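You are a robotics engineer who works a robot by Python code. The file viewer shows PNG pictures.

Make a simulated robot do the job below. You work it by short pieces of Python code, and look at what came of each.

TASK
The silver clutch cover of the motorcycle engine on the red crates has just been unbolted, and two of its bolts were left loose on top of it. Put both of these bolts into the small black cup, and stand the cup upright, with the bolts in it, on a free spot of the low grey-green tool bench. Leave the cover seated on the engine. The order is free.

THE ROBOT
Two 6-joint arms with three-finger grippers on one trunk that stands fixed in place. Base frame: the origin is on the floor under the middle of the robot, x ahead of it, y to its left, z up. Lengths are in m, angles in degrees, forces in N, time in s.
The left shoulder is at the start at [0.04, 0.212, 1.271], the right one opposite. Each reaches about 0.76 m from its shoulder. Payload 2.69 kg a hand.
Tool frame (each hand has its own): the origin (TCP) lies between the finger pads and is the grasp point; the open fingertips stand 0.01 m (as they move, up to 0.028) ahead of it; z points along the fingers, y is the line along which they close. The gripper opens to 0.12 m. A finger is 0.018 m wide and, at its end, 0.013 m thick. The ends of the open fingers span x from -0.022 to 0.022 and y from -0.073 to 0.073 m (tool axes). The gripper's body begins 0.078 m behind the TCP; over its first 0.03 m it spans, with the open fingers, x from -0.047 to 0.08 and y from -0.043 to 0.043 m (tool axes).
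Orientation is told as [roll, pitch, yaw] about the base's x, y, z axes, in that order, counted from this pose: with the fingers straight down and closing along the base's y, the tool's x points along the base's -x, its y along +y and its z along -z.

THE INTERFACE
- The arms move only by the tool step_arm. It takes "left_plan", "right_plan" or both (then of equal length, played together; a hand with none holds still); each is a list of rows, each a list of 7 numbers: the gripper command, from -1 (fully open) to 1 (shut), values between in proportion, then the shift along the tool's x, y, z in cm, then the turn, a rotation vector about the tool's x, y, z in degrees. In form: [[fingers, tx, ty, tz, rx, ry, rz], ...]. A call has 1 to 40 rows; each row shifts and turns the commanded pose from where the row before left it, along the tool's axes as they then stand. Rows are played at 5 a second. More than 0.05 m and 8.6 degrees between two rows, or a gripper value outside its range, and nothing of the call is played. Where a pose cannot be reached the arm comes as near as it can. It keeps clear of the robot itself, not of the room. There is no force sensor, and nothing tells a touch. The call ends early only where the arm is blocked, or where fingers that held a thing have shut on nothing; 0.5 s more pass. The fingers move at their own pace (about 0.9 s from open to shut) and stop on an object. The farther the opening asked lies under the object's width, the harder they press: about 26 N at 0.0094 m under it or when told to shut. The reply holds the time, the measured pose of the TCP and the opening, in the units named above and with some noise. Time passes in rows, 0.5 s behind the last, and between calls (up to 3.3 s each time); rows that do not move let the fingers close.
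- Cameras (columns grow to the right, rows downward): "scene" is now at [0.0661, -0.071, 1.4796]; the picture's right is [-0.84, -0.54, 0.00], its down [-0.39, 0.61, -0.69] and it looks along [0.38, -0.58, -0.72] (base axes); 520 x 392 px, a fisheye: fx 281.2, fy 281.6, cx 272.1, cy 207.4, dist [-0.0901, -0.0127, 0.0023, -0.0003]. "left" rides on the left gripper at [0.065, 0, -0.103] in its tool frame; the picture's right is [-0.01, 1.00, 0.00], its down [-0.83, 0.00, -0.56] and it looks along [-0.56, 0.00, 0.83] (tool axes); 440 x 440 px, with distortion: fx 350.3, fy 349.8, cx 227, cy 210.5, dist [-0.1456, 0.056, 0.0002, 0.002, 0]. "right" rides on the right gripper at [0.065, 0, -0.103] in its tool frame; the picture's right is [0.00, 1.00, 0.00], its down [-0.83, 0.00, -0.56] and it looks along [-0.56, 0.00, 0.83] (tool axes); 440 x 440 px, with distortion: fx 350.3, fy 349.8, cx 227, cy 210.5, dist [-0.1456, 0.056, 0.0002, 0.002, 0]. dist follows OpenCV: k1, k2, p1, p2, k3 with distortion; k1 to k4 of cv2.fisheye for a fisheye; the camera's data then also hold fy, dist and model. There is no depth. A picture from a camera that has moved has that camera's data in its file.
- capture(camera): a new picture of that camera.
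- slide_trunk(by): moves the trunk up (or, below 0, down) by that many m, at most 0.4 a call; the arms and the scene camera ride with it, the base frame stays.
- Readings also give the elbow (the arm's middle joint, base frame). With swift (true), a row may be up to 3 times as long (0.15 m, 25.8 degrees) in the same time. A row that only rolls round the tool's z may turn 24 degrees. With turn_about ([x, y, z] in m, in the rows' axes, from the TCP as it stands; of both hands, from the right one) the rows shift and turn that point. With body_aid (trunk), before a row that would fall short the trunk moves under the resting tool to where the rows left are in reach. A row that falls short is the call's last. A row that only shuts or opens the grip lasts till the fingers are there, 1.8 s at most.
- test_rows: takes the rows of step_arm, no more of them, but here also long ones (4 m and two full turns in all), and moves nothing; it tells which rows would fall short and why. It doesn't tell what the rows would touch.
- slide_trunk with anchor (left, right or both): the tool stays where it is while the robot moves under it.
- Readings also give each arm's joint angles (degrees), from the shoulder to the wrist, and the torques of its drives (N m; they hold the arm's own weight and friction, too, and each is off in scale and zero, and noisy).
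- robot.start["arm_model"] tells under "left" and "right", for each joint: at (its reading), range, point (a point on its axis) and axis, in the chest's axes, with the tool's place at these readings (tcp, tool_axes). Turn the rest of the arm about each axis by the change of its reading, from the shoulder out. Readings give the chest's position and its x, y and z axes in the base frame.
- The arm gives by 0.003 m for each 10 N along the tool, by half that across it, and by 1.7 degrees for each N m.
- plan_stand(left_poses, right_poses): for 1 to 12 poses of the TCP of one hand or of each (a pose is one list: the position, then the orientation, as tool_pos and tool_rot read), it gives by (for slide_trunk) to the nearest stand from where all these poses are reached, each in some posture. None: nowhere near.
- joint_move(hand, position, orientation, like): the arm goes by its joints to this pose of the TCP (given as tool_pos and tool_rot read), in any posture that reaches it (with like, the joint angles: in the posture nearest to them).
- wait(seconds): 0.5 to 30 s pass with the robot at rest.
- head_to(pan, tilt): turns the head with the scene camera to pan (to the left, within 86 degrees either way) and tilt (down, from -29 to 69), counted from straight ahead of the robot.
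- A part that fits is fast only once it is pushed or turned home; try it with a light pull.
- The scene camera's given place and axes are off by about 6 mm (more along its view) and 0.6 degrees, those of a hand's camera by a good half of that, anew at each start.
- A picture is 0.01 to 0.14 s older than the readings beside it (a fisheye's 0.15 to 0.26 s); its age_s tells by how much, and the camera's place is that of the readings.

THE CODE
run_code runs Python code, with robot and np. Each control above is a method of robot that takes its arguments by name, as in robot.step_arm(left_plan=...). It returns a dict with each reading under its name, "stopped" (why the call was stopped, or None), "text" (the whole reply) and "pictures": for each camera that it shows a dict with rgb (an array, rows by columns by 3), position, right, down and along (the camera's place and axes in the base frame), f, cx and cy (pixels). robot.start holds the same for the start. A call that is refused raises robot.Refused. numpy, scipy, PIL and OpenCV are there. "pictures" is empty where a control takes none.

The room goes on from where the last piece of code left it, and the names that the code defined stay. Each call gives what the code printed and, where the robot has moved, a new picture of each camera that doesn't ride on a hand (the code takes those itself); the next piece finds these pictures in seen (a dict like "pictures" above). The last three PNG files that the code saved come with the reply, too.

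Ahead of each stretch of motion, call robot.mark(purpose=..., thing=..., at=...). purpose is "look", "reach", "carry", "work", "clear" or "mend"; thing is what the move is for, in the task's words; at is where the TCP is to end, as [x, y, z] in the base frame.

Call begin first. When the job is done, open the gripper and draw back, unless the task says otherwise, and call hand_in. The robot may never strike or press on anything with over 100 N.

Request:
begin()

```text
The code runs in /workdir/runs/start0.
t: 0.0
left_tool_pos: [0.5522, 0.212, 1.0344]
left_tool_rot: [0.1, 0.0, -0.1]
left_grip_width: 0.1203
left_joint angles: [67.7, 0.0, 0.0, 45.9, 0.0, -113.6, 0.0]
left_joint torques: [15.64, 0.48, 1.76, 5.67, -0.11, -0.09, 0.17]
left_elbow: [0.3236, 0.2103, 1.1851]
right_tool_pos: [0.3089, -0.3406, 1.1844]
right_tool_rot: [0.1, 0.0, 0.1]
right_grip_width: 0.12
right_joint angles: [-6.4, 141.9, 0.0, 117.4, 136.4, -62.7, 18.6]
right_joint torques: [7.58, 9.25, -0.16, -2.64, 0.06, 0.0, 0.0]
right_elbow: [0.0924, -0.3933, 1.4997]
trunk travel left (down, up): [-0.398, 0.1]
chest position: [0.0002, 0.0003, 1.2717]
chest axes: [[1.0, -0.0002, -0.0002], [0.0002, 1.0, 0.0001], [0.0002, -0.0001, 1.0]]
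head pan, tilt: [-57.2, 46.2]
at 0 s; pictures: scene
```

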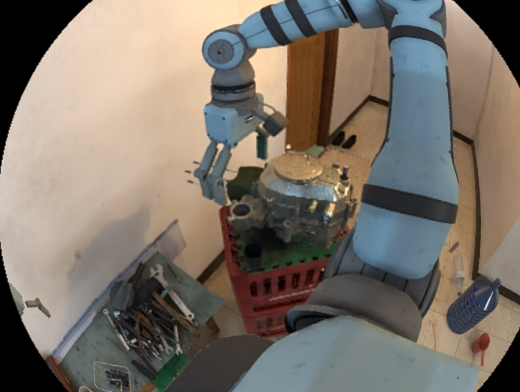

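```python
from PIL import Image
import cv2, json
print(robot.start.keys())
print(robot.start['text'])
print(json.dumps(robot.start['arm_model']))
def save(p,name,sc=2,crop=None):
    im=Image.fromarray(p['rgb'])
    if crop: im=im.crop(crop)
    im=im.resize((int(im.width*sc),int(im.height*sc)),Image.LANCZOS); im.save(name)
P={}
for c in ['scene','left','right']:
    r=robot.capture(camera=c); P[c]=r['pictures'][c]
    print({k:v for k,v in P[c].items() if k!='rgb'})
    save(P[c],c+'.png',2.5 if c=='scene' else 2)
```

```text
dict_keys(['stopped', 'text', 't', 'left_tool_pos', 'left_tool_rot', 'left_grip_width', 'left_joint angles', 'left_joint torques', 'left_elbow', 'right_tool_pos', 'right_tool_rot', 'right_grip_width', 'right_joint angles', 'right_joint torques', 'right_elbow', 'trunk travel left (down, up)', 'chest position', 'chest axes', 'head pan, tilt', 'pictures', 'arm_model'])
t: 0.0
left_tool_pos: [0.5522, 0.212, 1.0344]
left_tool_rot: [0.1, 0.0, -0.1]
left_grip_width: 0.1203
left_joint angles: [67.7, 0.0, 0.0, 45.9, 0.0, -113.6, 0.0]
left_joint torques: [15.64, 0.48, 1.76, 5.67, -0.11, -0.09, 0.17]
left_elbow: [0.3236, 0.2103, 1.1851]
right_tool_pos: [0.3089, -0.3406, 1.1844]
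right_tool_rot: [0.1, 0.0, 0.1]
right_grip_width: 0.12
right_joint angles: [-6.4, 141.9, 0.0, 117.4, 136.4, -62.7, 18.6]
right_joint torques: [7.58, 9.25, -0.16, -2.64, 0.06, 0.0, 0.0]
right_elbow: [0.0924, -0.3933, 1.4997]
trunk travel left (down, up): [-0.398, 0.1]
chest position: [0.0002, 0.0003, 1.2717]
chest axes: [[1.0, -0.0002, -0.0002], [0.0002, 1.0, 0.0001], [0.0002, -0.0001, 1.0]]
head pan, tilt: [-57.2, 46.2]
{"left": {"at": [67.7, 0.0, 0.0, 45.9, -0.01, -113.61, -0.02], "range": [[-66.0, 170.0], [-23.0, 147.0], [0.0, 0.0], [2.0, 144.0], [-164.0, 164.0], [-115.0, 115.0], [-172.0, 172.0]], "point": [[0.0398, 0.1475, 0.0001], [0.0398, 0.2122, 0.0001], [0.1211, 0.2122, -0.0333], [0.3215, 0.2122, -0.0854], [0.4026, 0.2121, -0.0802], [0.5515, 0.2121, -0.0151], [0.5515, 0.2122, -0.0701]], "axis": [[0.0, -1.0, 0.0001], [0.3792, 0.0001, 0.9253], [0.0, 0.0, 0.0], [0.0, -1.0, 0.0001], [-0.9163, 0.0, -0.4006], [0.0, -1.0, -0.0001], [-0.0001, -0.0001, 1.0]], "slides": [false, false, false, false, false, false, false], "tcp": [0.5515, 0.2122, -0.2355], "tool_axes": [[-1.0, 0.0003, -0.0001], [0.0003, 1.0, 0.0001], [0.0001, 0.0001, -1.0]]}, "right": {"at": [-6.39, 141.89, 0.0, 117.37, 136.39, -62.71, 18.61], "range": [[-66.0, 170.0], [-23.0, 147.0], [0.0, 0.0], [2.0, 144.0], [-164.0, 164.0], [-115.0, 115.0], [-172.0, 172.0]], "point": [[0.0398, -0.1473, 0.0001], [0.0398, -0.2119, 0.0001], [0.0474, -0.2662, 0.0689], [0.0929, -0.3928, 0.2263], [0.1721, -0.3863, 0.2091], [0.309, -0.3403, 0.1346], [0.309, -0.3402, 0.0796]], "axis": [[0.0, -1.0, 0.0001], [-0.9938, 0.0, 0.1112], [0.0, 0.0, 0.0], [0.0686, 0.7869, 0.6133], [0.8423, 0.2837, -0.4583], [0.319, -0.9477, -0.0003], [0.0002, 0.0004, -1.0]], "slides": [false, false, false, false, false, false, false], "tcp": [0.309, -0.3402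, -0.0858], "tool_axes": [[-1.0, 0.0001, -0.0002], [0.0001, 1.0, 0.0004], [0.0002, 0.0004, -1.0]]}}
{'position': array([ 0.0661, -0.071 ,  1.4796]), 'right': array([-8.402e-01, -5.423e-01,  1.000e-04]), 'down': array([-0.3913,  0.6061, -0.6925]), 'along': array([ 0.3754, -0.5819, -0.7214]), 'f': 281.2, 'cx': 272.1, 'cy': 207.4, 'fy': 281.6, 'dist': array([-0.0901, -0.0127,  0.0023, -0.0003]), 'model': 'fisheye', 'age_s': 0.21}
{'position': array([0.4878, 0.212 , 1.1372]), 'right': array([5.1e-03, 1.0e+00, 6.0e-04]), 'down': array([ 0.8314, -0.0046,  0.5557]), 'along': array([ 0.5557, -0.0024, -0.8314]), 'f': 350.3, 'cx': 227.0, 'cy': 210.5, 'fy': 349.8, 'dist': array([-0.1456,  0.056 ,  0.0002,  0.002 ,  0.    ]), 'model': 'radial', 'age_s': 0.051}
{'position': array([ 0.2429, -0.3409,  1.2876]), 'right': array([-4.1e-03,  1.0e+00, -9.0e-04]), 'down': array([0.8302, 0.004 , 0.5573]), 'along': array([ 0.5573,  0.0015, -0.8303]), 'f': 350.3, 'cx': 227.0, 'cy': 210.5, 'fy': 349.8, 'dist': array([-0.1456,  0.056 ,  0.0002,  0.002 ,  0.    ]), 'model': 'radial', 'age_s': 0.025}
at 0 s; pictures: scene.png, left.png, right.png
```

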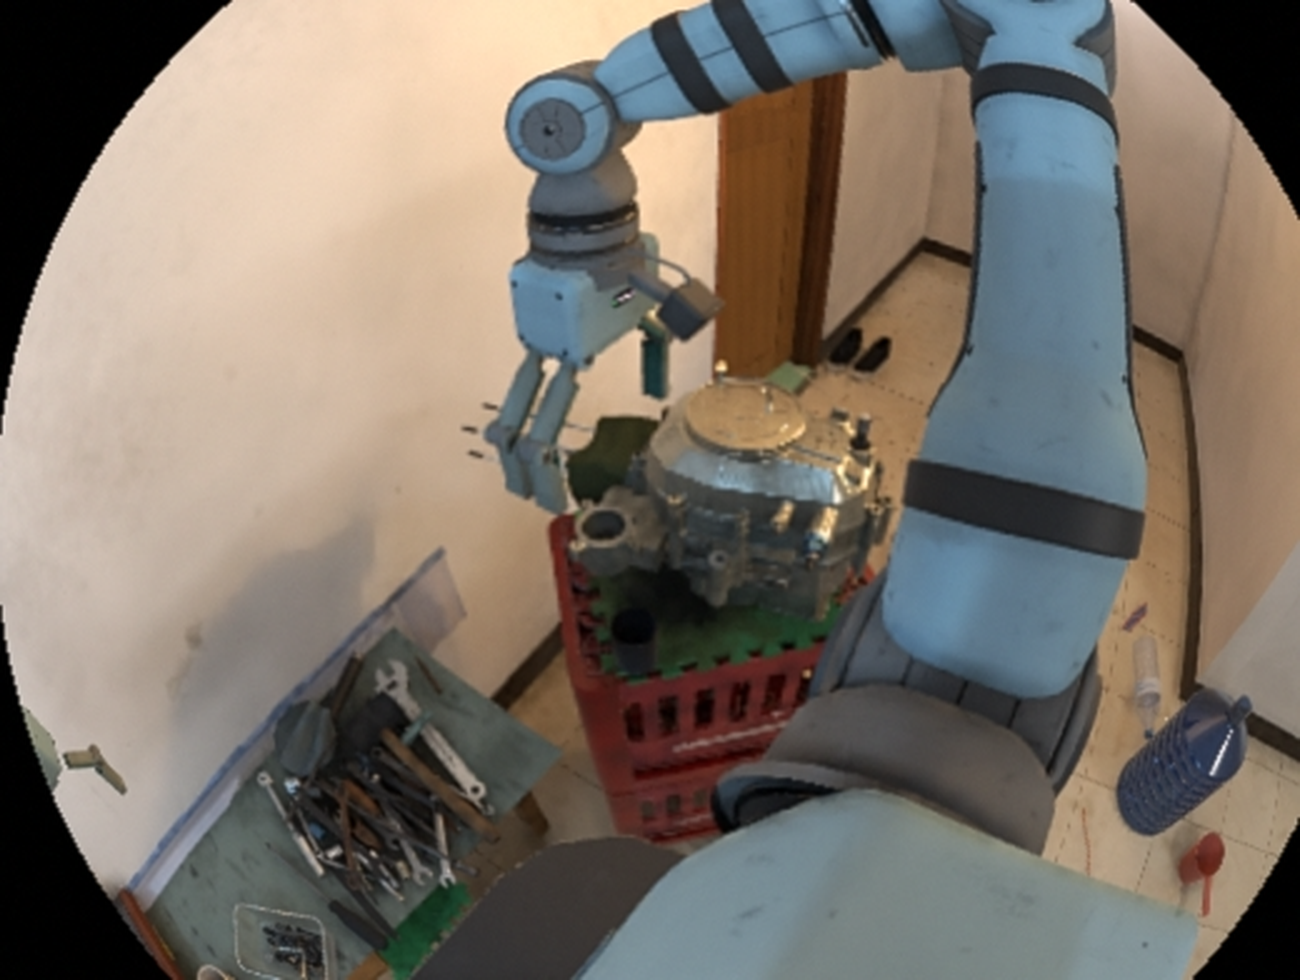

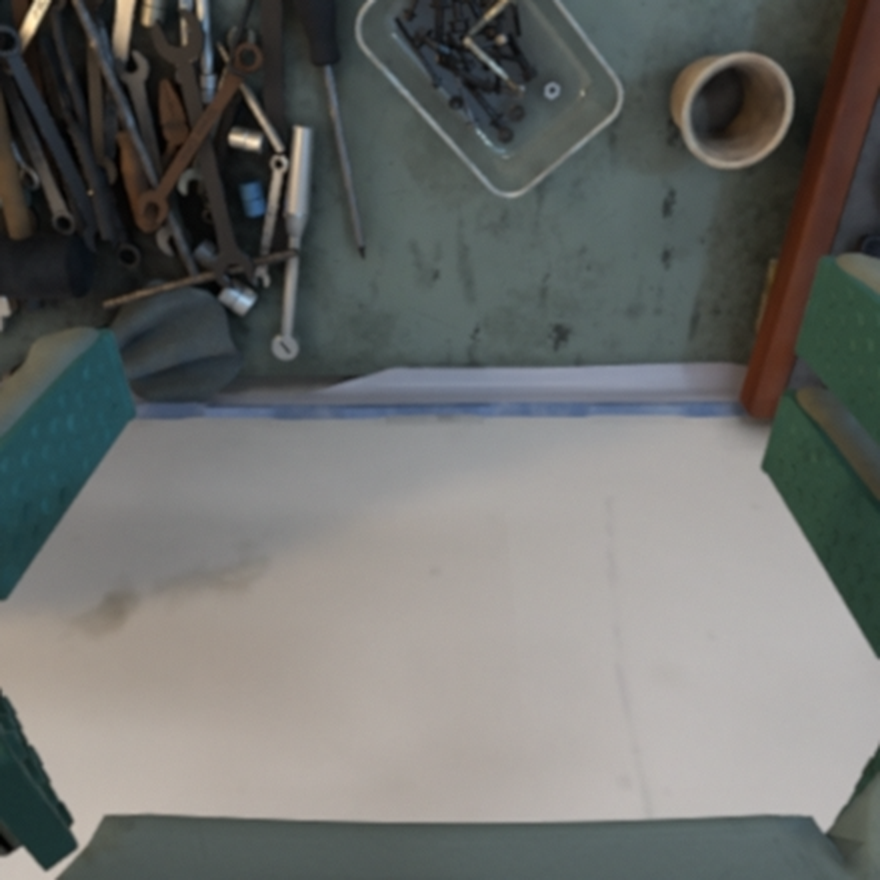

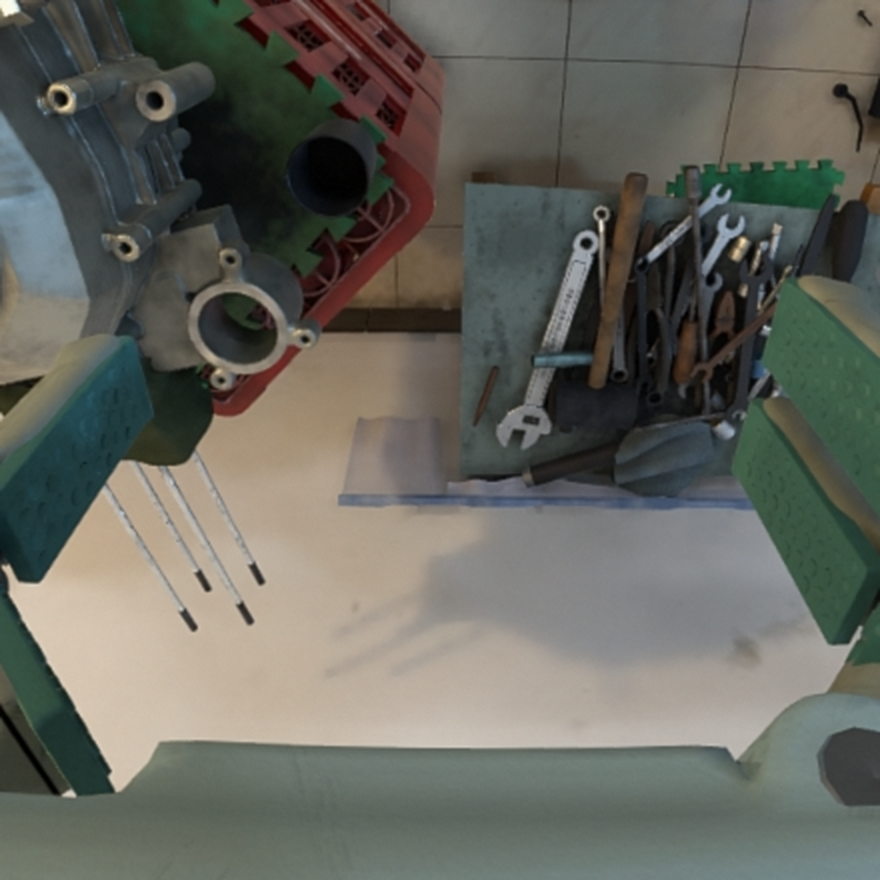

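```python
from scipy.spatial.transform import Rotation as Rot
def Kof(p): return np.array([[p['f'],0,p['cx']],[0,p['fy'],p['cy']],[0,0,1.]])
def Rof(p): return np.array([p['right'],p['down'],p['along']]).T
def ray(p,u,v):
    pts=np.array([[[u,v]]],float)
    if p['model']=='fisheye': n=cv2.fisheye.undistortPoints(pts,Kof(p),np.array(p['dist']))
    else: n=cv2.undistortPointsIter(pts,Kof(p),np.array(p['dist']),None,None,(3,100,1e-9))
    d=Rof(p)@np.array([*n[0,0],1.]); return np.array(p['position']),d/np.linalg.norm(d)
def proj(p,X):
    X=np.atleast_2d(np.array(X,float)); c=(X-p['position'])@Rof(p)
    if p['model']=='fisheye': uv,_=cv2.fisheye.projectPoints(c.reshape(-1,1,3),np.zeros(3),np.zeros(3),Kof(p),np.array(p['dist']))
    else: uv,_=cv2.projectPoints(c,np.zeros(3),np.zeros(3),Kof(p),np.array(p['dist']))
    return uv.reshape(-1,2)
def onz(p,u,v,z):
    o,d=ray(p,u,v); return o+d*(z-o[2])/d[2]
def tri(*obs):
    A=np.zeros((3,3));b=np.zeros(3);rs=[]
    for p,u,v in obs:
        o,d=ray(p,u,v);M=np.eye(3)-np.outer(d,d);A+=M;b+=M@o;rs.append((o,M))
    X=np.linalg.solve(A,b); return X.round(4),[round(float(np.linalg.norm(M@(X-o))),4) for o,M in rs]
def avg(cam,n=8):
    ps=[robot.capture(camera=cam)['pictures'][cam] for i in range(n)]
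    p=dict(ps[0]); p['rgb']=np.mean([q['rgb'].astype(float) for q in ps],0).round().astype(np.uint8)
    for k in ['position','right','down','along']: p[k]=np.mean([q[k] for q in ps],0)
    return p
S0=avg('scene');R0=avg('right');L0=avg('left')
save(S0,'a.png',7,(215,130,365,285))
save(S0,'b.png',14,(265,135,335,195))
save(R0,'c.png',5,(50,20,250,220))
print('cup rim',tri((S0,633/2.5,626/2.5),(R0,327/2,175/2)))
print('ring',tri((S0,602/2.5,525/2.5),(R0,238/2,327/2)))
print('bench corner',tri((S0,562/2.5,752/2.5),(R0,467/2,183/2)))
print('wrench hole',tri((S0,477/2.5,790/2.5),(R0,586/2,241/2)))
```

```text
cup rim (array([ 0.3568, -0.423 ,  0.8332]), [0.0004, 0.0004])
ring (array([ 0.4243, -0.4681,  0.9191]), [0.0004, 0.0004])
bench corner (array([ 0.4336, -0.3277,  0.5643]), [0.0001, 0.0001])
wrench hole (array([ 0.4912, -0.2011,  0.5738]), [0.0003, 0.0003])
at 0 s; pictures: a.png, b.png, c.png
```

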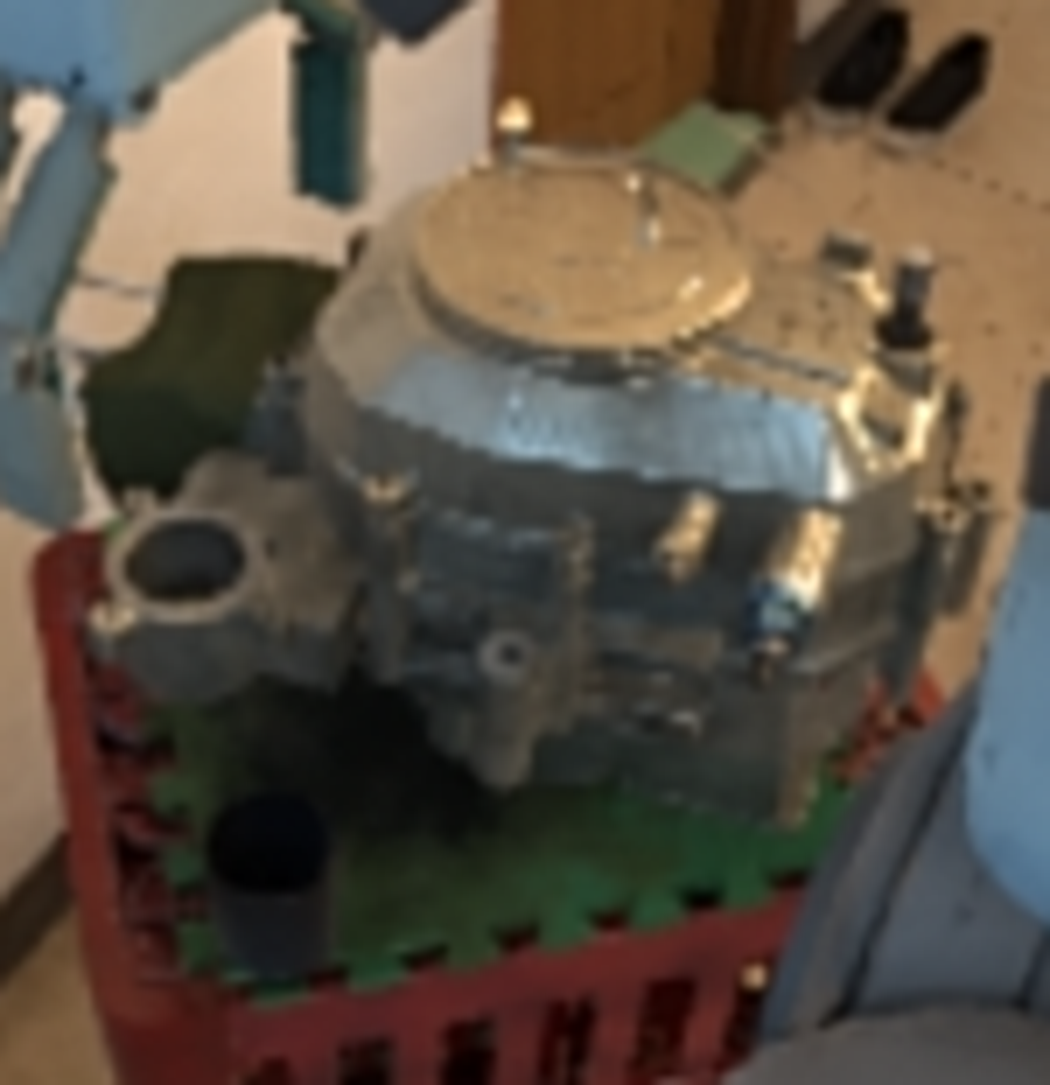

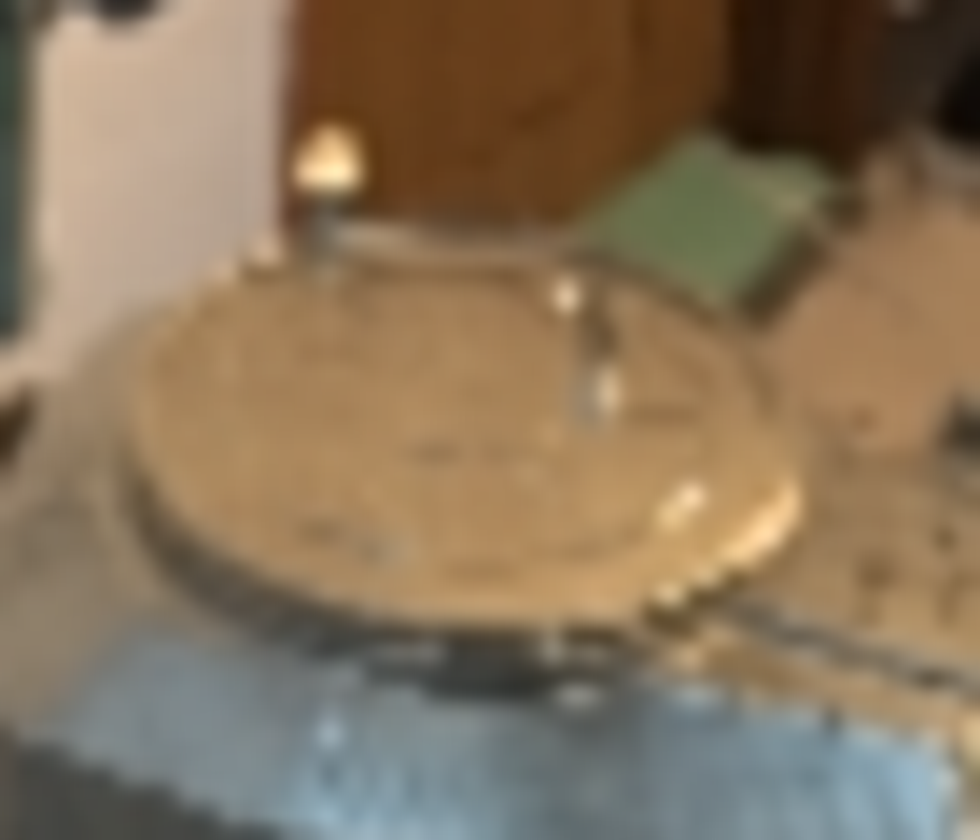

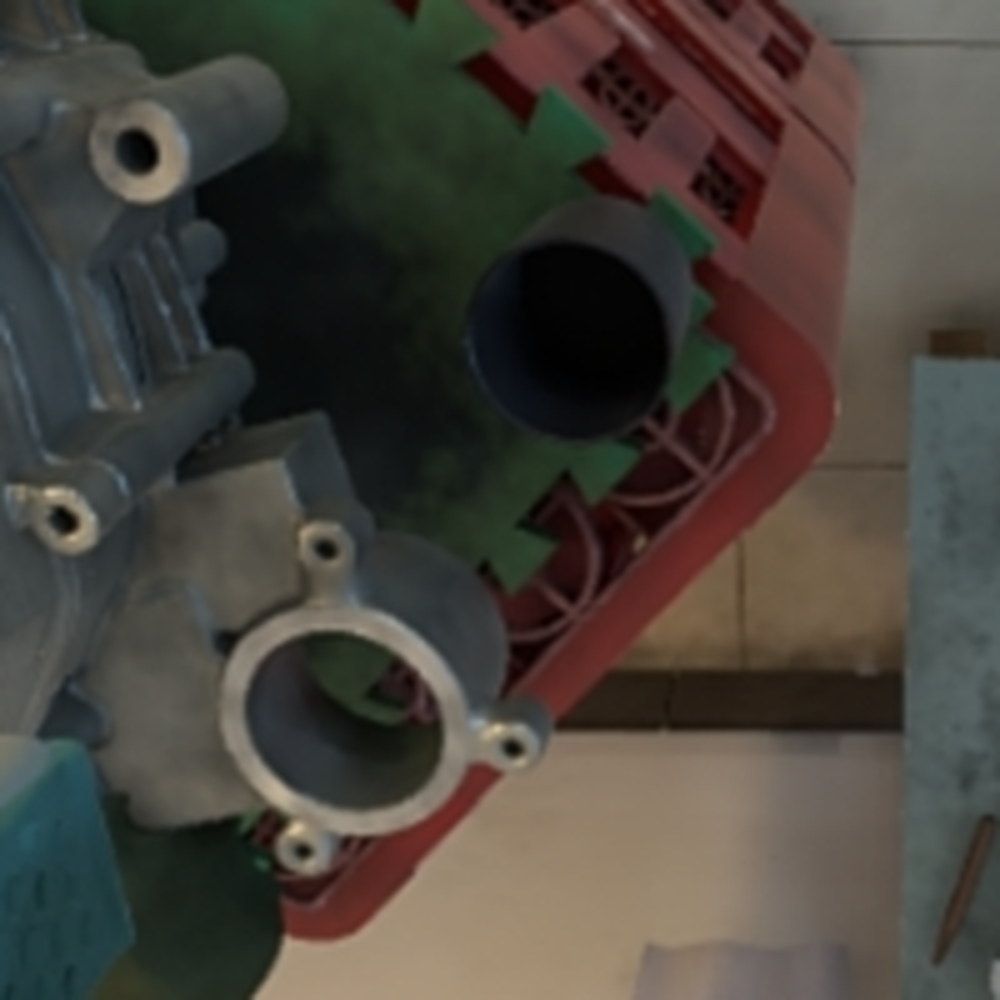

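```python
np.set_printoptions(precision=4,suppress=True)
for z in [0.98,1.0,1.02,1.04,1.06]:
    print(z,'disc',onz(S0,298,166.5,z),'dia',np.linalg.norm(onz(S0,274,165,z)-onz(S0,322,169,z)),'b1',onz(S0,288,154,z),'b2',onz(S0,307,163,z))
print('boss',tri((S0,215+505/7-.5,130+652/7-.5),(R0,50+140/5-.5,20+151/5-.5)))
print('boss2',tri((S0,215+383/7-.5,130+490/7-.5),(R0,50+65/5-.5,20+519/5-.5)))
print('cup',tri((S0,215+268/7-.5,130+842/7-.5),(R0,50+570/5-.5,20+340/5-.5)))
for u,v in [(468,340),(672,345),(570,242),(575,440)]: print(onz(R0,50+u/5-.5,20+v/5-.5,0.833))
print('crate corner',tri((S0,215+45/7,130+550/7),(R0,50+320/5,20+935/5)))
for u,v in [(835,400),(810,340),(800,480)]: print(onz(R0,50+u/5-.5,20+v/5-.5,0.77))
def ortho(p,z,x0,x1,y0,y1,res=0.001,grid=0.05):
    xs=np.arange(x1,x0,-res);ys=np.arange(y1,y0,-res)
    X,Y=np.meshgrid(xs,ys,indexing='ij')
    W=np.c_[X.ravel(),Y.ravel(),np.full(X.size,z)]
    uv=proj(p,W).reshape(*X.shape,2).astype(np.float32)
    im=cv2.remap(p['rgb'],uv[...,0],uv[...,1],cv2.INTER_CUBIC)
    if grid:
        for x in np.arange(np.ceil(x0/grid)*grid,x1,grid):
            r=int(round((x1-x)/res)); cv2.putText(im,'%.2f'%x,(0,r),0,0.4,(255,255,0))
            for y in np.arange(np.ceil(y0/grid)*grid,y1,grid):
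                c=int(round((y1-y)/res)); cv2.circle(im,(c,r),1,(255,255,0),-1); cv2.putText(im,'%.2f'%y,(c-15,12),0,0.4,(255,255,0))
    return im
Image.fromarray(ortho(R0,0.565,0.3,0.9,-0.45,0.2,0.0008)).save('a.png')
Image.fromarray(ortho(L0,0.565,0.3,0.9,-0.25,0.6,0.0008)).save('b.png')
```

```text
0.98 disc [ 0.352  -0.6529  0.98  ] dia 0.14041591005586612 b1 [ 0.4082 -0.6914  0.98  ] b2 [ 0.3379 -0.683   0.98  ]
1.0 disc [ 0.3406 -0.6296  1.    ] dia 0.1347947767469844 b1 [ 0.3945 -0.6666  1.    ] b2 [ 0.3271 -0.6585  1.    ]
1.02 disc [ 0.3291 -0.6064  1.02  ] dia 0.1291736434381026 b1 [ 0.3808 -0.6417  1.02  ] b2 [ 0.3162 -0.634   1.02  ]
1.04 disc [ 0.3177 -0.5831  1.04  ] dia 0.12355251012922079 b1 [ 0.3671 -0.6169  1.04  ] b2 [ 0.3053 -0.6095  1.04  ]
1.06 disc [ 0.3063 -0.5598  1.06  ] dia 0.11793137682033909 b1 [ 0.3534 -0.5921  1.06  ] b2 [ 0.2944 -0.585   1.06  ]
boss (array([ 0.2927, -0.4896,  0.928 ]), [0.0011, 0.0011])
boss2 (array([ 0.3537, -0.5011,  0.9701]), [0.0011, 0.0011])
cup (array([ 0.3562, -0.4219,  0.8378]), [0.0003, 0.0003])
[ 0.3567 -0.4495  0.833 ]
[ 0.3588 -0.3965  0.833 ]
[ 0.3324 -0.4209  0.833 ]
[ 0.3838 -0.4237  0.833 ]
crate corner (array([ 0.5876, -0.5458,  0.7635]), [0.0002, 0.0002])
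[ 0.3915 -0.3565  0.77  ]
[ 0.3736 -0.3637  0.77  ]
[ 0.4163 -0.3674  0.77  ]
at 0 s; pictures: a.png, b.png
```

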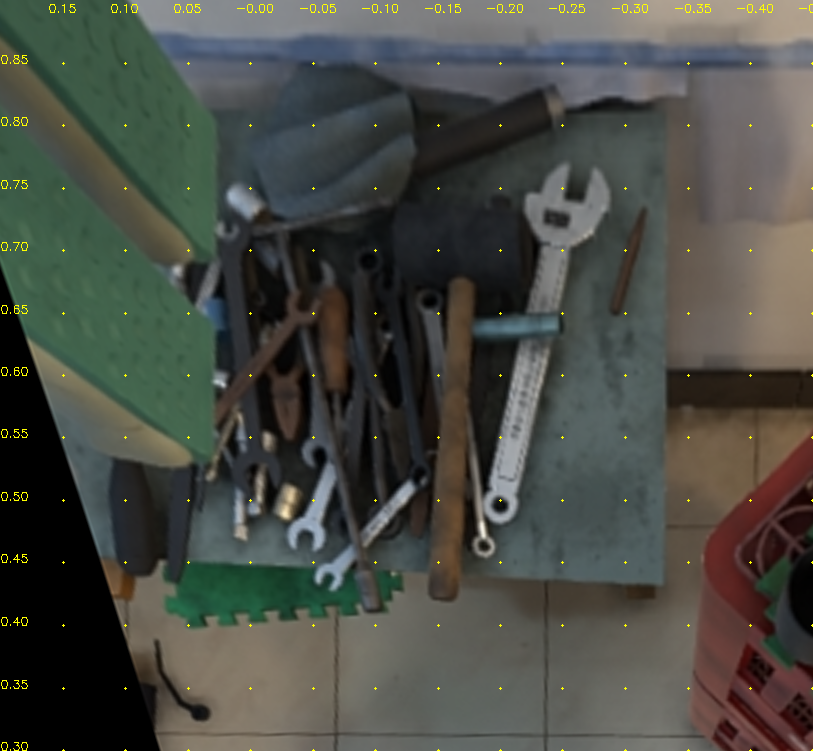

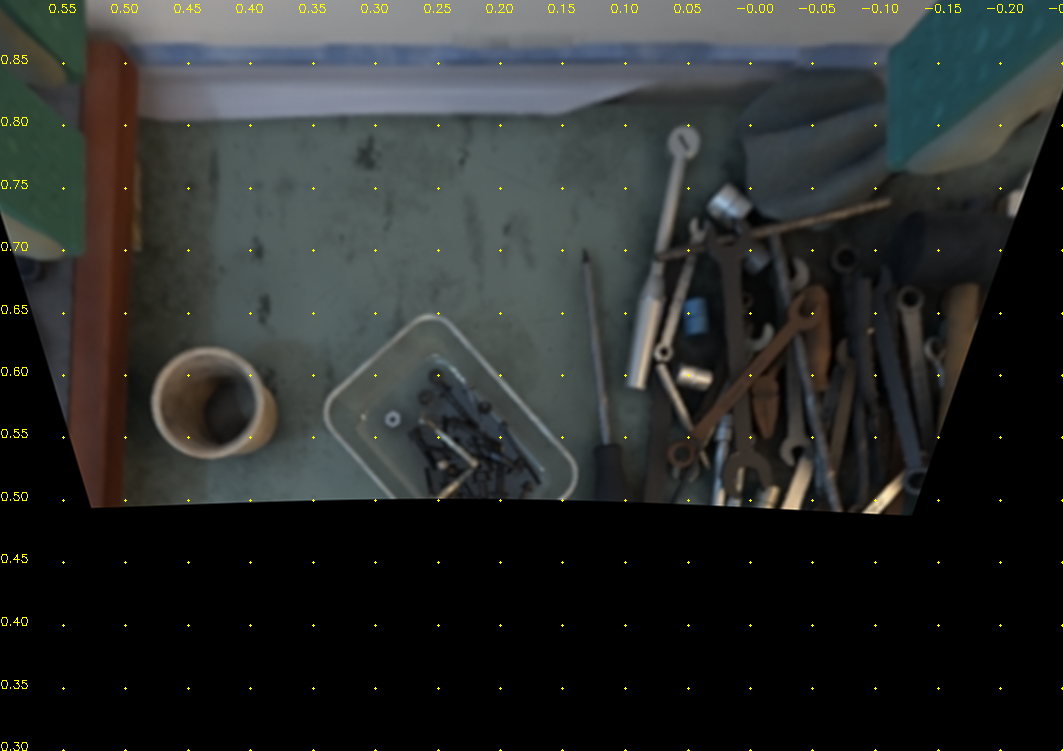

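```python
from scipy.spatial.transform import Slerp
RB=np.diag([-1.,1,-1])
def RM(rpy): return Rot.from_euler('xyz',rpy,degrees=True).as_matrix()@RB
def RPY(R): return Rot.from_matrix(R@RB).as_euler('xyz',degrees=True)
def g_of(w): return float(np.clip(1-2*w/0.12,-1,1))
cmd={'p':np.array([0.309,-0.3403,1.1846]),'R':RM([0,0,0]),'g':-1.0}
def path(wps,g=None,v=0.035,w=6.5,blend=0.03,start=None,gspan=(0,1),nmin=2):
    """wps: list of (pos, rpy or R). smooth, blended path -> list of (p,R,g)"""
    st=start or cmd
    ps=[st['p']]+[np.array(a,float) for a,b in wps]
    Rs=[st['R']]+[(RM(b) if np.ndim(b)==1 else b) for a,b in wps]
    c=[0]
    for i in range(1,len(ps)):
        ang=np.degrees(Rot.from_matrix(Rs[i-1].T@Rs[i]).magnitude())
        c.append(c[-1]+max(np.linalg.norm(ps[i]-ps[i-1]),ang/w*v,1e-5))
    c=np.array(c);L=c[-1]
    sl=Slerp(c,Rot.from_matrix(np.array(Rs)))
    n=max(nmin,int(np.ceil(L/v*1.25)))
    t=np.arange(1,n+1)/n; s=L*(0.5*t+0.5*(3*t**2-2*t**3))
    out=[];g1=st['g'] if g is None else g
    for si,ti in zip(s,t):
        b=max(0,min(blend,si,L-si)); ss=np.clip(si+np.linspace(-b,b,15),0,L)
        p=np.array([np.interp(ss,c,np.array(ps)[:,k]).mean() for k in range(3)])
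        R=sl(ss).mean().as_matrix()
        f=np.clip((ti-gspan[0])/(gspan[1]-gspan[0]),0,1)
        out.append((p,R,st['g']+(g1-st['g'])*f))
    return out
def rows_of(pl,start=None):
    st=start or cmd
    p,R=st['p'],st['R'];rows=[]
    for q,Q,g in pl:
        rows.append([float(g),*map(float,R.T@(q-p)*100),*map(float,Rot.from_matrix(R.T@Q).as_rotvec(degrees=True))]);p,R=q,Q
    return rows
def show(r):
    print({k:r[k] for k in ['t','stopped','right_tool_pos','right_tool_rot','right_grip_width','right_joint angles','right_joint torques','right_elbow','chest position'] if k in r})
def play(pl,**kw):
    global last
    r=robot.step_arm(right_plan=rows_of(pl),**kw); last=r
    cmd.update(p=pl[-1][0],R=pl[-1][1],g=pl[-1][2]); show(r); print('cmd',cmd['p'],RPY(cmd['R']))
    if r['stopped']: print(r['text'])
    return r
def test(pl):
    print(robot.test_rows(right_plan=rows_of(pl))['text'])
pl=path([([0.325,-0.585,1.15],[0,0,-45])],g=g_of(0.06));print(len(pl));test(pl)
for yaw in [-135,-90,-45,0,45]:
    print(yaw); test([(np.array(p),RM([0,0,yaw]),0) for p in [[0.325,-0.585,1.15],[0.38,-0.64,1.03],[0.38,-0.64,1.1],[0.357,-0.423,1.1],[0.357,-0.423,0.86]]])
    print(robot.plan_stand(right_poses=[[0.38,-0.64,1.1,0,0,yaw],[0.357,-0.423,1.1,0,0,yaw],[0.357,-0.423,0.82,0,0,yaw]])['text'])
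    print(robot.plan_stand(right_poses=[[0.357,-0.423,0.82,0,0,yaw],[0.52,-0.272,0.61,0,0,yaw]])['text'])
```

```text
9
every row is in reach
-135
right hand would fall short: row 2, 3, 5 (row 2: joint 1 at its end (1 is at the shoulder); short by 0.033 m and 0.0 degrees; another posture of the arm reaches the last pose; with body_aid the robot looks for a place from which the rows are in reach)
by: None
by: -0.3
-90
right hand would fall short: row 2, 3, 5 (row 2: joint 1 at its end (1 is at the shoulder); short by 0.03 m and 0.0 degrees; another posture of the arm reaches the last pose; with body_aid the robot looks for a place from which the rows are in reach)
by: None
by: -0.3
-45
right hand would fall short: row 2, 3, 5 (row 2: joint 1 at its end (1 is at the shoulder); short by 0.034 m and 0.0 degrees; another posture of the arm reaches the last pose; with body_aid the robot looks for a place from which the rows are in reach)
by: None
by: -0.3
0
right hand would fall short: row 2, 3, 5 (row 2: joint 1 at its end (1 is at the shoulder); short by 0.032 m and 0.0 degrees; another posture of the arm reaches the last pose; with body_aid the robot looks for a place from which the rows are in reach)
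by: None
by: -0.3
45
right hand would fall short: row 2, 3, 5 (row 2: joint 1 at its end (1 is at the shoulder); short by 0.034 m and 0.0 degrees; another posture of the arm reaches the last pose; with body_aid the robot looks for a place from which the rows are in reach)
by: None
by: -0.3
at 0 s; pictures: scene
```

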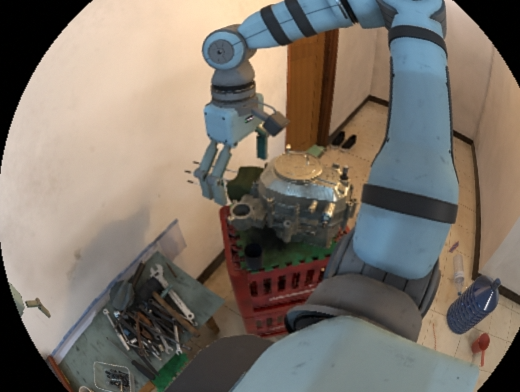

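```python
from scipy.optimize import least_squares
AM=robot.start['arm_model']['right']
JI=[0,1,3,4,5,6]
lo=np.array(AM['range'])[JI,0];hi=np.array(AM['range'])[JI,1]
def fk(q,cz=1.2717,allp=False):
    R=np.eye(3);t=np.zeros(3);pts=[]
    for qi,j in zip(q,JI):
        a=np.array(AM['axis'][j]);a=a/np.linalg.norm(a);pt=np.array(AM['point'][j])
        pts.append(R@pt+t+[0,0,cz])
        Rj=Rot.from_rotvec(a*np.radians(qi-AM['at'][j])).as_matrix()
        t=t+R@(pt-Rj@pt);R=R@Rj
    p=R@np.array(AM['tcp'])+t+[0,0,cz];Q=R@np.array(AM['tool_axes']).T
    return (p,Q,pts) if allp else (p,Q)
def ik(p,R,q0,cz=1.2717):
    def f(q):
        a,B=fk(q,cz);return np.r_[(a-p)*10,Rot.from_matrix(B.T@R).as_rotvec()*3]
    s=least_squares(f,np.clip(q0,lo+.01,hi-.01),bounds=(lo,hi));return s.x,np.linalg.norm(s.fun)/10
def qnow(r): return np.array(r['right_joint angles'])[JI]
q0=qnow(robot.start)
def sim(pl,q,cz=1.2717,every=1):
    for i,(p,R,g) in enumerate(pl):
        q,e=ik(p,R,q,cz)
        if i%every==0 or i==len(pl)-1 or e>1e-3: print(i,p,q.round(0),round(e,4),'elbow',fk(q,cz,True)[2][2].round(3))
    return q
def lean(yaw,tilt,az):
    # fingers tipped by tilt toward azimuth az
    ax=np.array([np.sin(np.radians(az)),-np.cos(np.radians(az)),0])
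    return Rot.from_rotvec(ax*np.radians(tilt)).as_matrix()@RM([0,0,yaw])
print(lean(0,20,0)[:,2])
pl=path([([0.325,-0.585,1.14],lean(-50,5,-50)),([0.38,-0.64,1.035],lean(-50,15,-50)),([0.38,-0.64,1.1],lean(-50,15,-50)),([0.357,-0.423,1.08],lean(-50,0,-50)),([0.357,-0.423,0.87],lean(-50,0,-50))],blend=0)
sim(pl,q0)
```

```text
[ 0.342   0.     -0.9397]
0 [ 0.3099 -0.3541  1.1821] [ -6. 138. 116. 133. -65.  22.] 0.0 elbow [ 0.09  -0.408  1.486]
1 [ 0.311  -0.3702  1.1792] [ -5. 134. 115. 129. -68.  25.] 0.0 elbow [ 0.086 -0.423  1.472]
2 [ 0.3121 -0.3883  1.1759] [ -4. 130. 113. 125. -71.  28.] 0.0 elbow [ 0.082 -0.438  1.456]
3 [ 0.3134 -0.4083  1.1722] [ -3. 125. 110. 121. -74.  31.] 0.0 elbow [ 0.077 -0.452  1.439]
4 [ 0.3149 -0.4301  1.1682] [ -2. 121. 107. 118. -78.  34.] 0.0 elbow [ 0.074 -0.464  1.421]
5 [ 0.3164 -0.4536  1.1639] [ -1. 117. 103. 114. -81.  35.] 0.0 elbow [ 0.071 -0.474  1.403]
6 [ 0.318  -0.4785  1.1594] [ -1. 113.  99. 111. -84.  37.] 0.0 elbow [ 0.069 -0.481  1.387]
7 [ 0.3198 -0.5048  1.1546] [ -1. 111.  94. 108. -85.  38.] 0.0 elbow [ 0.07  -0.486  1.376]
8 [ 0.3216 -0.5323  1.1496] [ -3. 110.  88. 107. -85.  38.] 0.0 elbow [ 0.073 -0.488  1.37 ]
9 [ 0.3234 -0.5608  1.1444] [ -7. 110.  81. 108. -83.  37.] 0.0 elbow [ 0.079 -0.487  1.369]
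10 [ 0.3274 -0.5874  1.1354] [-13. 111.  74. 111. -79.  35.] 0.0 elbow [ 0.09  -0.485  1.37 ]
11 [ 0.3414 -0.6014  1.1086] [-20. 112.  71. 113. -71.  34.] 0.0 elbow [ 0.104 -0.483  1.366]
12 [ 0.3557 -0.6157  1.0814] [-30. 114.  68. 117. -62.  31.] 0.0 elbow [ 0.123 -0.48   1.362]
13 [ 0.3702 -0.6302  1.0537] [-41. 117.  63. 125. -53.  27.] 0.0 elbow [ 0.147 -0.474  1.354]
14 [ 0.38   -0.64    1.0465] [-46. 119.  60. 130. -49.  24.] 0.0 elbow [ 0.16  -0.469  1.35 ]
15 [ 0.38   -0.64    1.0815] [-40. 119.  59. 127. -55.  25.] 0.0 elbow [ 0.151 -0.469  1.363]
16 [ 0.3783 -0.6237  1.0985] [-34. 119.  64. 123. -59.  29.] 0.0 elbow [ 0.142 -0.469  1.373]
17 [ 0.3746 -0.5893  1.0953] [-29. 118.  73. 118. -60.  37.] 0.0 elbow [ 0.132 -0.47   1.379]
18 [ 0.371  -0.5552  1.0922] [-27. 119.  80. 116. -61.  44.] 0.0 elbow [ 0.128 -0.469  1.385]
19 [ 0.3674 -0.5215  1.0891] [-26. 120.  87. 116. -61.  49.] 0.0 elbow [ 0.128 -0.466  1.392]
20 [ 0.3639 -0.4886  1.086 ] [-26. 122.  92. 117. -60.  54.] 0.0 elbow [ 0.132 -0.46   1.401]
21 [ 0.3605 -0.4564  1.0831] [-26. 125.  97. 120. -58.  58.] 0.0 elbow [ 0.14  -0.451  1.411]
22 [ 0.3572 -0.4252  1.0802] [-28. 129. 101. 124. -56.  61.] 0.0 elbow [ 0.15  -0.439  1.423]
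23 [ 0.357  -0.423   1.0519] [-33. 129. 102. 122. -51.  62.] 0.0 elbow [ 0.162 -0.44   1.413]
24 [ 0.357  -0.423   1.0228] [-38. 129. 101. 121. -45.  62.] 0.0 elbow [ 0.176 -0.438  1.401]
25 [ 0.357  -0.423   0.9952] [-44. 130. 100. 121. -40.  62.] 0.0 elbow [ 0.191 -0.435  1.39 ]
26 [ 0.357  -0.423   0.9693] [-50. 132.  99. 122. -35.  62.] 0.0 elbow [ 0.207 -0.43   1.377]
27 [ 0.357  -0.423   0.9452] [-55. 133.  97. 125. -30.  60.] 0.0 elbow [ 0.221 -0.425  1.364]
28 [ 0.357 -0.423  0.923] [-60. 135.  95. 128. -26.  58.] 0.0 elbow [ 0.235 -0.418  1.35 ]
29 [ 0.357 -0.423  0.903] [-65. 137.  93. 132. -23.  55.] 0.0 elbow [ 0.246 -0.412  1.336]
30 [ 0.357  -0.423   0.8853] [-66. 136.  94. 129. -21.  58.] 0.0124 elbow [ 0.244 -0.415  1.333]
31 [ 0.357 -0.423  0.87 ] [-66. 135.  95. 124. -19.  62.] 0.0256 elbow [ 0.241 -0.419  1.331]
at 0 s; pictures: none, as the robot has not moved
```

```python
keys=[([0.325,-0.585,1.14],lean(-50,10,-50)),([0.38,-0.64,1.035],lean(-50,15,-50)),([0.38,-0.64,1.1],lean(-50,15,-50)),([0.357,-0.423,1.08],lean(-50,0,-50)),([0.357,-0.423,0.95],lean(-50,0,-50)),([0.357,-0.423,0.86],lean(-50,0,-50)),([0.357,-0.423,0.81],lean(-50,0,-50)),([0.45,-0.33,0.86],lean(-70,0,-50)),([0.51,-0.272,0.8],lean(-90,0,-50)),([0.51,-0.272,0.7],lean(-90,0,-50)),([0.51,-0.272,0.61],lean(-90,0,-50))]
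for cz in [1.2,1.15,1.1,1.0,0.95,0.9]:
    print('cz',cz); sim([(np.array(p),R,0) for p,R in keys],q0,cz)
print('tub', tri((S0,237/2.5,908/2.5),(L0,508/2,195/2)))
```

```text
cz 1.2
0 [ 0.325 -0.585  1.14 ] [ -4. 117.  74. 111. -85.  36.] 0.0 elbow [ 0.076 -0.474  1.33 ]
1 [ 0.38  -0.64   1.035] [-36. 120.  58. 126. -59.  24.] 0.0 elbow [ 0.148 -0.467  1.3  ]
2 [ 0.38 -0.64  1.1 ] [-32. 124.  52. 129. -69.  20.] 0.0 elbow [ 0.148 -0.456  1.324]
3 [ 0.357 -0.423  1.08 ] [-19. 133.  98. 131. -66.  56.] 0.0 elbow [ 0.13  -0.426  1.381]
4 [ 0.357 -0.423  0.95 ] [-38. 129. 101. 121. -45.  62.] 0.0 elbow [ 0.177 -0.438  1.329]
5 [ 0.357 -0.423  0.86 ] [-58. 135.  96. 127. -28.  59.] 0.0 elbow [ 0.229 -0.421  1.284]
6 [ 0.357 -0.423  0.81 ] [-66. 136.  94. 128. -20.  59.] 0.0155 elbow [ 0.243 -0.416  1.261]
7 [ 0.45 -0.33  0.86] [-62. 147.  92. 157. -22.  61.] 0.0606 elbow [ 0.269 -0.372  1.292]
8 [ 0.51  -0.272  0.8  ] [-66. 147.  95. 164. -10.  74.] 0.1438 elbow [ 0.275 -0.372  1.277]
9 [ 0.51  -0.272  0.7  ] [-66. 147.  99. 164.  -6.  75.] 0.1963 elbow [ 0.276 -0.372  1.275]
10 [ 0.51  -0.272  0.61 ] [-66. 147. 102. 137.  -4. 102.] 0.2662 elbow [ 0.276 -0.372  1.275]
cz 1.15
0 [ 0.325 -0.585  1.14 ] [ -7. 125.  65. 120. -88.  30.] 0.0 elbow [ 0.088 -0.453  1.312]
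1 [ 0.38  -0.64   1.035] [-32. 122.  54. 128. -66.  22.] 0.0 elbow [ 0.147 -0.459  1.269]
2 [ 0.38 -0.64  1.1 ] [-32. 128.  43. 134. -77.  15.] 0.0 elbow [ 0.16  -0.443  1.288]
3 [ 0.357 -0.423  1.08 ] [-15. 137.  93. 137. -73.  52.] 0.0 elbow [ 0.122 -0.411  1.35 ]
4 [ 0.357 -0.423  0.95 ] [-29. 129. 102. 123. -54.  61.] 0.0 elbow [ 0.154 -0.439  1.299]
5 [ 0.357 -0.423  0.86 ] [-47. 131. 100. 122. -37.  62.] 0.0 elbow [ 0.199 -0.433  1.262]
6 [ 0.357 -0.423  0.81 ] [-58. 135.  96. 127. -28.  59.] 0.0 elbow [ 0.229 -0.421  1.234]
7 [ 0.45 -0.33  0.86] [-54. 147.  94. 152. -29.  67.] 0.0537 elbow [ 0.254 -0.372  1.273]
8 [ 0.51  -0.272  0.8  ] [-60. 147.  95. 164. -17.  75.] 0.1309 elbow [ 0.267 -0.372  1.249]
9 [ 0.51  -0.272  0.7  ] [-66. 147.  97. 164.  -8.  74.] 0.165 elbow [ 0.276 -0.372  1.225]
10 [ 0.51  -0.272  0.61 ] [-66. 147. 100. 157.  -5.  81.] 0.2258 elbow [ 0.276 -0.372  1.225]
cz 1.1
0 [ 0.325 -0.585  1.14 ] [-12. 132.  53. 128. -94.  22.] 0.0 elbow [ 0.108 -0.431  1.285]
1 [ 0.38  -0.64   1.035] [-32. 127.  46. 133. -74.  17.] 0.0 elbow [ 0.155 -0.447  1.234]
2 [ 0.38 -0.64  1.1 ] [-43. 133.  19. 145. -90.   4.] 0.0 elbow [ 0.196 -0.425  1.229]
3 [ 0.357 -0.423  1.08 ] [-13. 142.  85. 142. -81.  47.] 0.0 elbow [ 0.119 -0.394  1.318]
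4 [ 0.357 -0.423  0.95 ] [-22. 131. 100. 128. -62.  58.] 0.0 elbow [ 0.138 -0.433  1.268]
5 [ 0.357 -0.423  0.86 ] [-36. 129. 102. 121. -47.  62.] 0.0 elbow [ 0.172 -0.439  1.233]
6 [ 0.357 -0.423  0.81 ] [-47. 131. 100. 122. -37.  62.] 0.0 elbow [ 0.199 -0.433  1.212]
7 [ 0.45 -0.33  0.86] [-46. 147.  95. 150. -35.  69.] 0.0505 elbow [ 0.236 -0.372  1.251]
8 [ 0.51  -0.272  0.8  ] [-54. 147.  94. 164. -23.  76.] 0.1226 elbow [ 0.256 -0.372  1.221]
9 [ 0.51  -0.272  0.7  ] [-66. 147.  95. 164. -10.  74.] 0.1438 elbow [ 0.275 -0.372  1.177]
10 [ 0.51  -0.272  0.61 ] [-66. 147.  99. 164.  -7.  75.] 0.1894 elbow [ 0.276 -0.372  1.175]
cz 1.0
0 [ 0.325 -0.585  1.14 ] [ -29.  142.   12.  138. -113.    2.] 0.021 elbow [ 0.176 -0.392  1.189]
1 [ 0.38  -0.64   1.035] [-43. 135.  12. 146. -95.   2.] 0.0113 elbow [ 0.203 -0.418  1.134]
2 [ 0.38 -0.64  1.1 ] [-37. 139.  12. 142. -99.   3.] 0.0377 elbow [ 0.193 -0.406  1.16 ]
3 [ 0.357 -0.423  1.08 ] [-12. 147.  67. 149. -97.  38.] 0.0191 elbow [ 0.117 -0.372  1.235]
4 [ 0.357 -0.423  0.95 ] [-14. 139.  90. 139. -76.  50.] 0.0 elbow [ 0.12  -0.405  1.208]
5 [ 0.357 -0.423  0.86 ] [-21. 132.  99. 129. -63.  58.] 0.0 elbow [ 0.135 -0.431  1.172]
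6 [ 0.357 -0.423  0.81 ] [-28. 129. 101. 124. -56.  61.] 0.0 elbow [ 0.15  -0.438  1.152]
7 [ 0.45 -0.33  0.86] [-32. 147.  94. 151. -50.  69.] 0.0546 elbow [ 0.195 -0.372  1.193]
8 [ 0.51  -0.272  0.8  ] [-41. 147.  95. 159. -36.  82.] 0.1178 elbow [ 0.223 -0.372  1.166]
9 [ 0.51  -0.272  0.7  ] [-54. 147.  94. 164. -23.  76.] 0.1226 elbow [ 0.256 -0.372  1.121]
10 [ 0.51  -0.272  0.61 ] [-64. 147.  95. 164. -12.  75.] 0.1409 elbow [ 0.274 -0.372  1.081]
cz 0.95
0 [ 0.325 -0.585  1.14 ] [ -25.  145.   12.  137. -115.    3.] 0.0492 elbow [ 0.167 -0.38   1.156]
1 [ 0.38  -0.64   1.035] [-38. 138.  12. 143. -98.   3.] 0.0312 elbow [ 0.195 -0.409  1.105]
2 [ 0.38 -0.64  1.1 ] [ -32.  141.   12.  140. -101.    3.] 0.0612 elbow [ 0.185 -0.396  1.129]
3 [ 0.357 -0.423  1.08 ] [ -11.  147.   58.  150. -104.   33.] 0.0453 elbow [ 0.115 -0.372  1.186]
4 [ 0.357 -0.423  0.95 ] [-13. 144.  82. 144. -84.  45.] 0.0 elbow [ 0.119 -0.386  1.174]
5 [ 0.357 -0.423  0.86 ] [-16. 135.  95. 134. -70.  54.] 0.0 elbow [ 0.125 -0.418  1.143]
6 [ 0.357 -0.423  0.81 ] [-21. 132.  99. 129. -63.  58.] 0.0 elbow [ 0.135 -0.431  1.122]
7 [ 0.45 -0.33  0.86] [-27. 147.  91. 152. -58.  68.] 0.062 elbow [ 0.174 -0.372  1.158]
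8 [ 0.51  -0.272  0.8  ] [-35. 147.  94. 159. -42.  83.] 0.1204 elbow [ 0.204 -0.372  1.135]
9 [ 0.51  -0.272  0.7  ] [-48. 147.  95. 162. -30.  79.] 0.1185 elbow [ 0.241 -0.372  1.094]
10 [ 0.51  -0.272  0.61 ] [-59. 147.  95. 164. -18.  75.] 0.1288 elbow [ 0.265 -0.372  1.053]
cz 0.9
0 [ 0.325 -0.585  1.14 ] [ -21.  147.   13.  135. -115.    3.] 0.0799 elbow [ 0.155 -0.372  1.119]
1 [ 0.38  -0.64   1.035] [ -33.  140.   12.  140. -100.    3.] 0.0539 elbow [ 0.187 -0.399  1.073]
2 [ 0.38 -0.64  1.1 ] [ -29.  144.   12.  138. -102.    3.] 0.0871 elbow [ 0.177 -0.385  1.095]
3 [ 0.357 -0.423  1.08 ] [ -12.  147.   48.  151. -110.   29.] 0.0748 elbow [ 0.116 -0.372  1.136]
4 [ 0.357 -0.423  0.95 ] [-13. 147.  72. 148. -92.  40.] 0.0051 elbow [ 0.121 -0.372  1.134]
5 [ 0.357 -0.423  0.86 ] [-14. 140.  88. 140. -78.  49.] 0.0 elbow [ 0.12  -0.401  1.111]
6 [ 0.357 -0.423  0.81 ] [-16. 135.  95. 134. -70.  54.] 0.0 elbow [ 0.125 -0.418  1.093]
7 [ 0.45 -0.33  0.86] [-22. 147.  88. 154. -65.  66.] 0.0727 elbow [ 0.156 -0.372  1.119]
8 [ 0.51  -0.272  0.8  ] [-30. 147.  92. 159. -49.  84.] 0.1262 elbow [ 0.185 -0.372  1.1  ]
9 [ 0.51  -0.272  0.7  ] [-41. 147.  95. 159. -36.  82.] 0.1178 elbow [ 0.223 -0.372  1.066]
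10 [ 0.51  -0.272  0.61 ] [-53. 147.  94. 164. -25.  76.] 0.1215 elbow [ 0.253 -0.372  1.025]
tub (array([0.644 , 0.2491, 0.5909]), [0.0057, 0.0057])
at 0 s; pictures: none, as the robot has not moved
```

```python
rng=np.random.default_rng(0)
def allik(p,R,cz,n=25):
    sols=[]
    for i in range(n):
        q,e=ik(np.array(p),R,lo+(hi-lo)*rng.random(6),cz)
        if e<5e-4 and not any(np.abs(q-s).max()<3 for s in sols): sols.append(q)
    return sorted(sols,key=lambda q:q[0])
for cz in [1.37,1.27,1.15,1.0]:
    print('cz',cz)
    for k in [0,1,2,3,5,6,8,10]:
        p,R=keys[k]
        print(' ',p,[(q.round(0).astype(int).tolist(),fk(q,cz,True)[2][2].round(2).tolist()) for q in allik(p,R,cz,14)])
```

```text
cz 1.37
  [0.325, -0.585, 1.14] []
  [0.38, -0.64, 1.035] [([31, 56, 51, 40, -82, 19], [0.15, -0.45, 1.24]), ([31, 56, 51, -140, 82, -161], [0.15, -0.45, 1.24])]
  [0.38, -0.64, 1.1] [([-57, 120, 58, -41, 42, -160], [0.18, -0.47, 1.43]), ([-57, 120, 58, 139, -42, 20], [0.18, -0.47, 1.43]), ([35, 60, 58, 42, -92, 21], [0.15, -0.47, 1.27])]
  [0.357, -0.423, 1.08] [([-47, 131, 100, -58, 37, -118], [0.2, -0.43, 1.48])]
  [0.357, -0.423, 0.86] [([15, 30, 65, 29, -83, 38], [0.13, -0.36, 1.13]), ([15, 30, 65, -151, 83, -142], [0.13, -0.36, 1.13])]
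  [0.357, -0.423, 0.81] [([20, 26, 47, 26, -71, 31], [0.15, -0.34, 1.13]), ([20, 26, 47, -154, 71, -149], [0.15, -0.34, 1.13])]
  [0.51, -0.272, 0.8] []
  [0.51, -0.272, 0.61] []
cz 1.27
  [0.325, -0.585, 1.14] [([0, 104, 82, -82, 84, -138], [0.07, -0.5, 1.34]), ([0, 104, 82, 98, -84, 42], [0.07, -0.5, 1.34])]
  [0.38, -0.64, 1.035] [([-48, 119, 59, -48, 47, -157], [0.16, -0.47, 1.34]), ([-48, 119, 59, 132, -48, 23], [0.16, -0.47, 1.34]), ([40, 61, 59, 41, -97, 20], [0.15, -0.47, 1.18])]
  [0.38, -0.64, 1.1] [([-37, 119, 59, -54, 58, -156], [0.15, -0.47, 1.37]), ([53, 61, 59, 34, -107, 16], [0.17, -0.47, 1.21]), ([53, 61, 59, -147, 107, -164], [0.17, -0.47, 1.21])]
  [0.357, -0.423, 1.08] [([-28, 129, 101, -56, 56, -119], [0.15, -0.44, 1.42]), ([-28, 129, 101, 124, -56, 61], [0.15, -0.44, 1.42])]
  [0.357, -0.423, 0.86] [([13, 39, 87, 39, -101, 48], [0.12, -0.4, 1.06]), ([13, 39, 87, -141, 101, -132], [0.12, -0.4, 1.06])]
  [0.357, -0.423, 0.81] [([13, 35, 78, 34, -93, 43], [0.12, -0.38, 1.04]), ([13, 35, 78, -146, 93, -137], [0.12, -0.38, 1.04])]
  [0.51, -0.272, 0.8] []
  [0.51, -0.272, 0.61] []
cz 1.15
  [0.325, -0.585, 1.14] [([-7, 125, 65, -60, 88, -150], [0.09, -0.45, 1.31]), ([-7, 125, 65, 120, -88, 30], [0.09, -0.45, 1.31])]
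  [0.38, -0.64, 1.035] [([-32, 122, 54, -52, 66, -158], [0.15, -0.46, 1.27]), ([-32, 122, 54, 128, -66, 22], [0.15, -0.46, 1.27]), ([68, 58, 54, -159, 114, -171], [0.2, -0.46, 1.12])]
  [0.38, -0.64, 1.1] [([-32, 128, 43, -46, 77, -165], [0.16, -0.44, 1.29]), ([-32, 128, 43, 134, -77, 15], [0.16, -0.44, 1.29])]
  [0.357, -0.423, 1.08] [([-15, 137, 93, -43, 73, -128], [0.12, -0.41, 1.35]), ([-15, 137, 93, 137, -73, 52], [0.12, -0.41, 1.35])]
  [0.357, -0.423, 0.86] [([-47, 131, 100, -58, 37, -118], [0.2, -0.43, 1.26]), ([-47, 131, 100, 122, -37, 62], [0.2, -0.43, 1.26])]
  [0.357, -0.423, 0.81] [([-58, 135, 96, -53, 28, -121], [0.23, -0.42, 1.23]), ([-58, 135, 96, 127, -28, 59], [0.23, -0.42, 1.23]), ([17, 45, 96, 47, -111, 55], [0.13, -0.42, 0.96])]
  [0.51, -0.272, 0.8] [([48, 8, 59, 5, -107, 86], [0.27, -0.25, 0.98])]
  [0.51, -0.272, 0.61] []
cz 1.0
  [0.325, -0.585, 1.14] []
  [0.38, -0.64, 1.035] []
  [0.38, -0.64, 1.1] []
  [0.357, -0.423, 1.08] []
  [0.357, -0.423, 0.86] [([-21, 132, 99, -51, 63, -122], [0.13, -0.43, 1.17]), ([-21, 132, 99, 129, -63, 58], [0.13, -0.43, 1.17])]
  [0.357, -0.423, 0.81] [([-28, 129, 101, -56, 56, -119], [0.15, -0.44, 1.15]), ([-28, 129, 101, 124, -56, 61], [0.15, -0.44, 1.15])]
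  [0.51, -0.272, 0.8] []
  [0.51, -0.272, 0.61] [([47, 7, 52, 5, -99, 85], [0.27, -0.25, 0.82])]
at 0 s; pictures: none, as the robot has not moved
```

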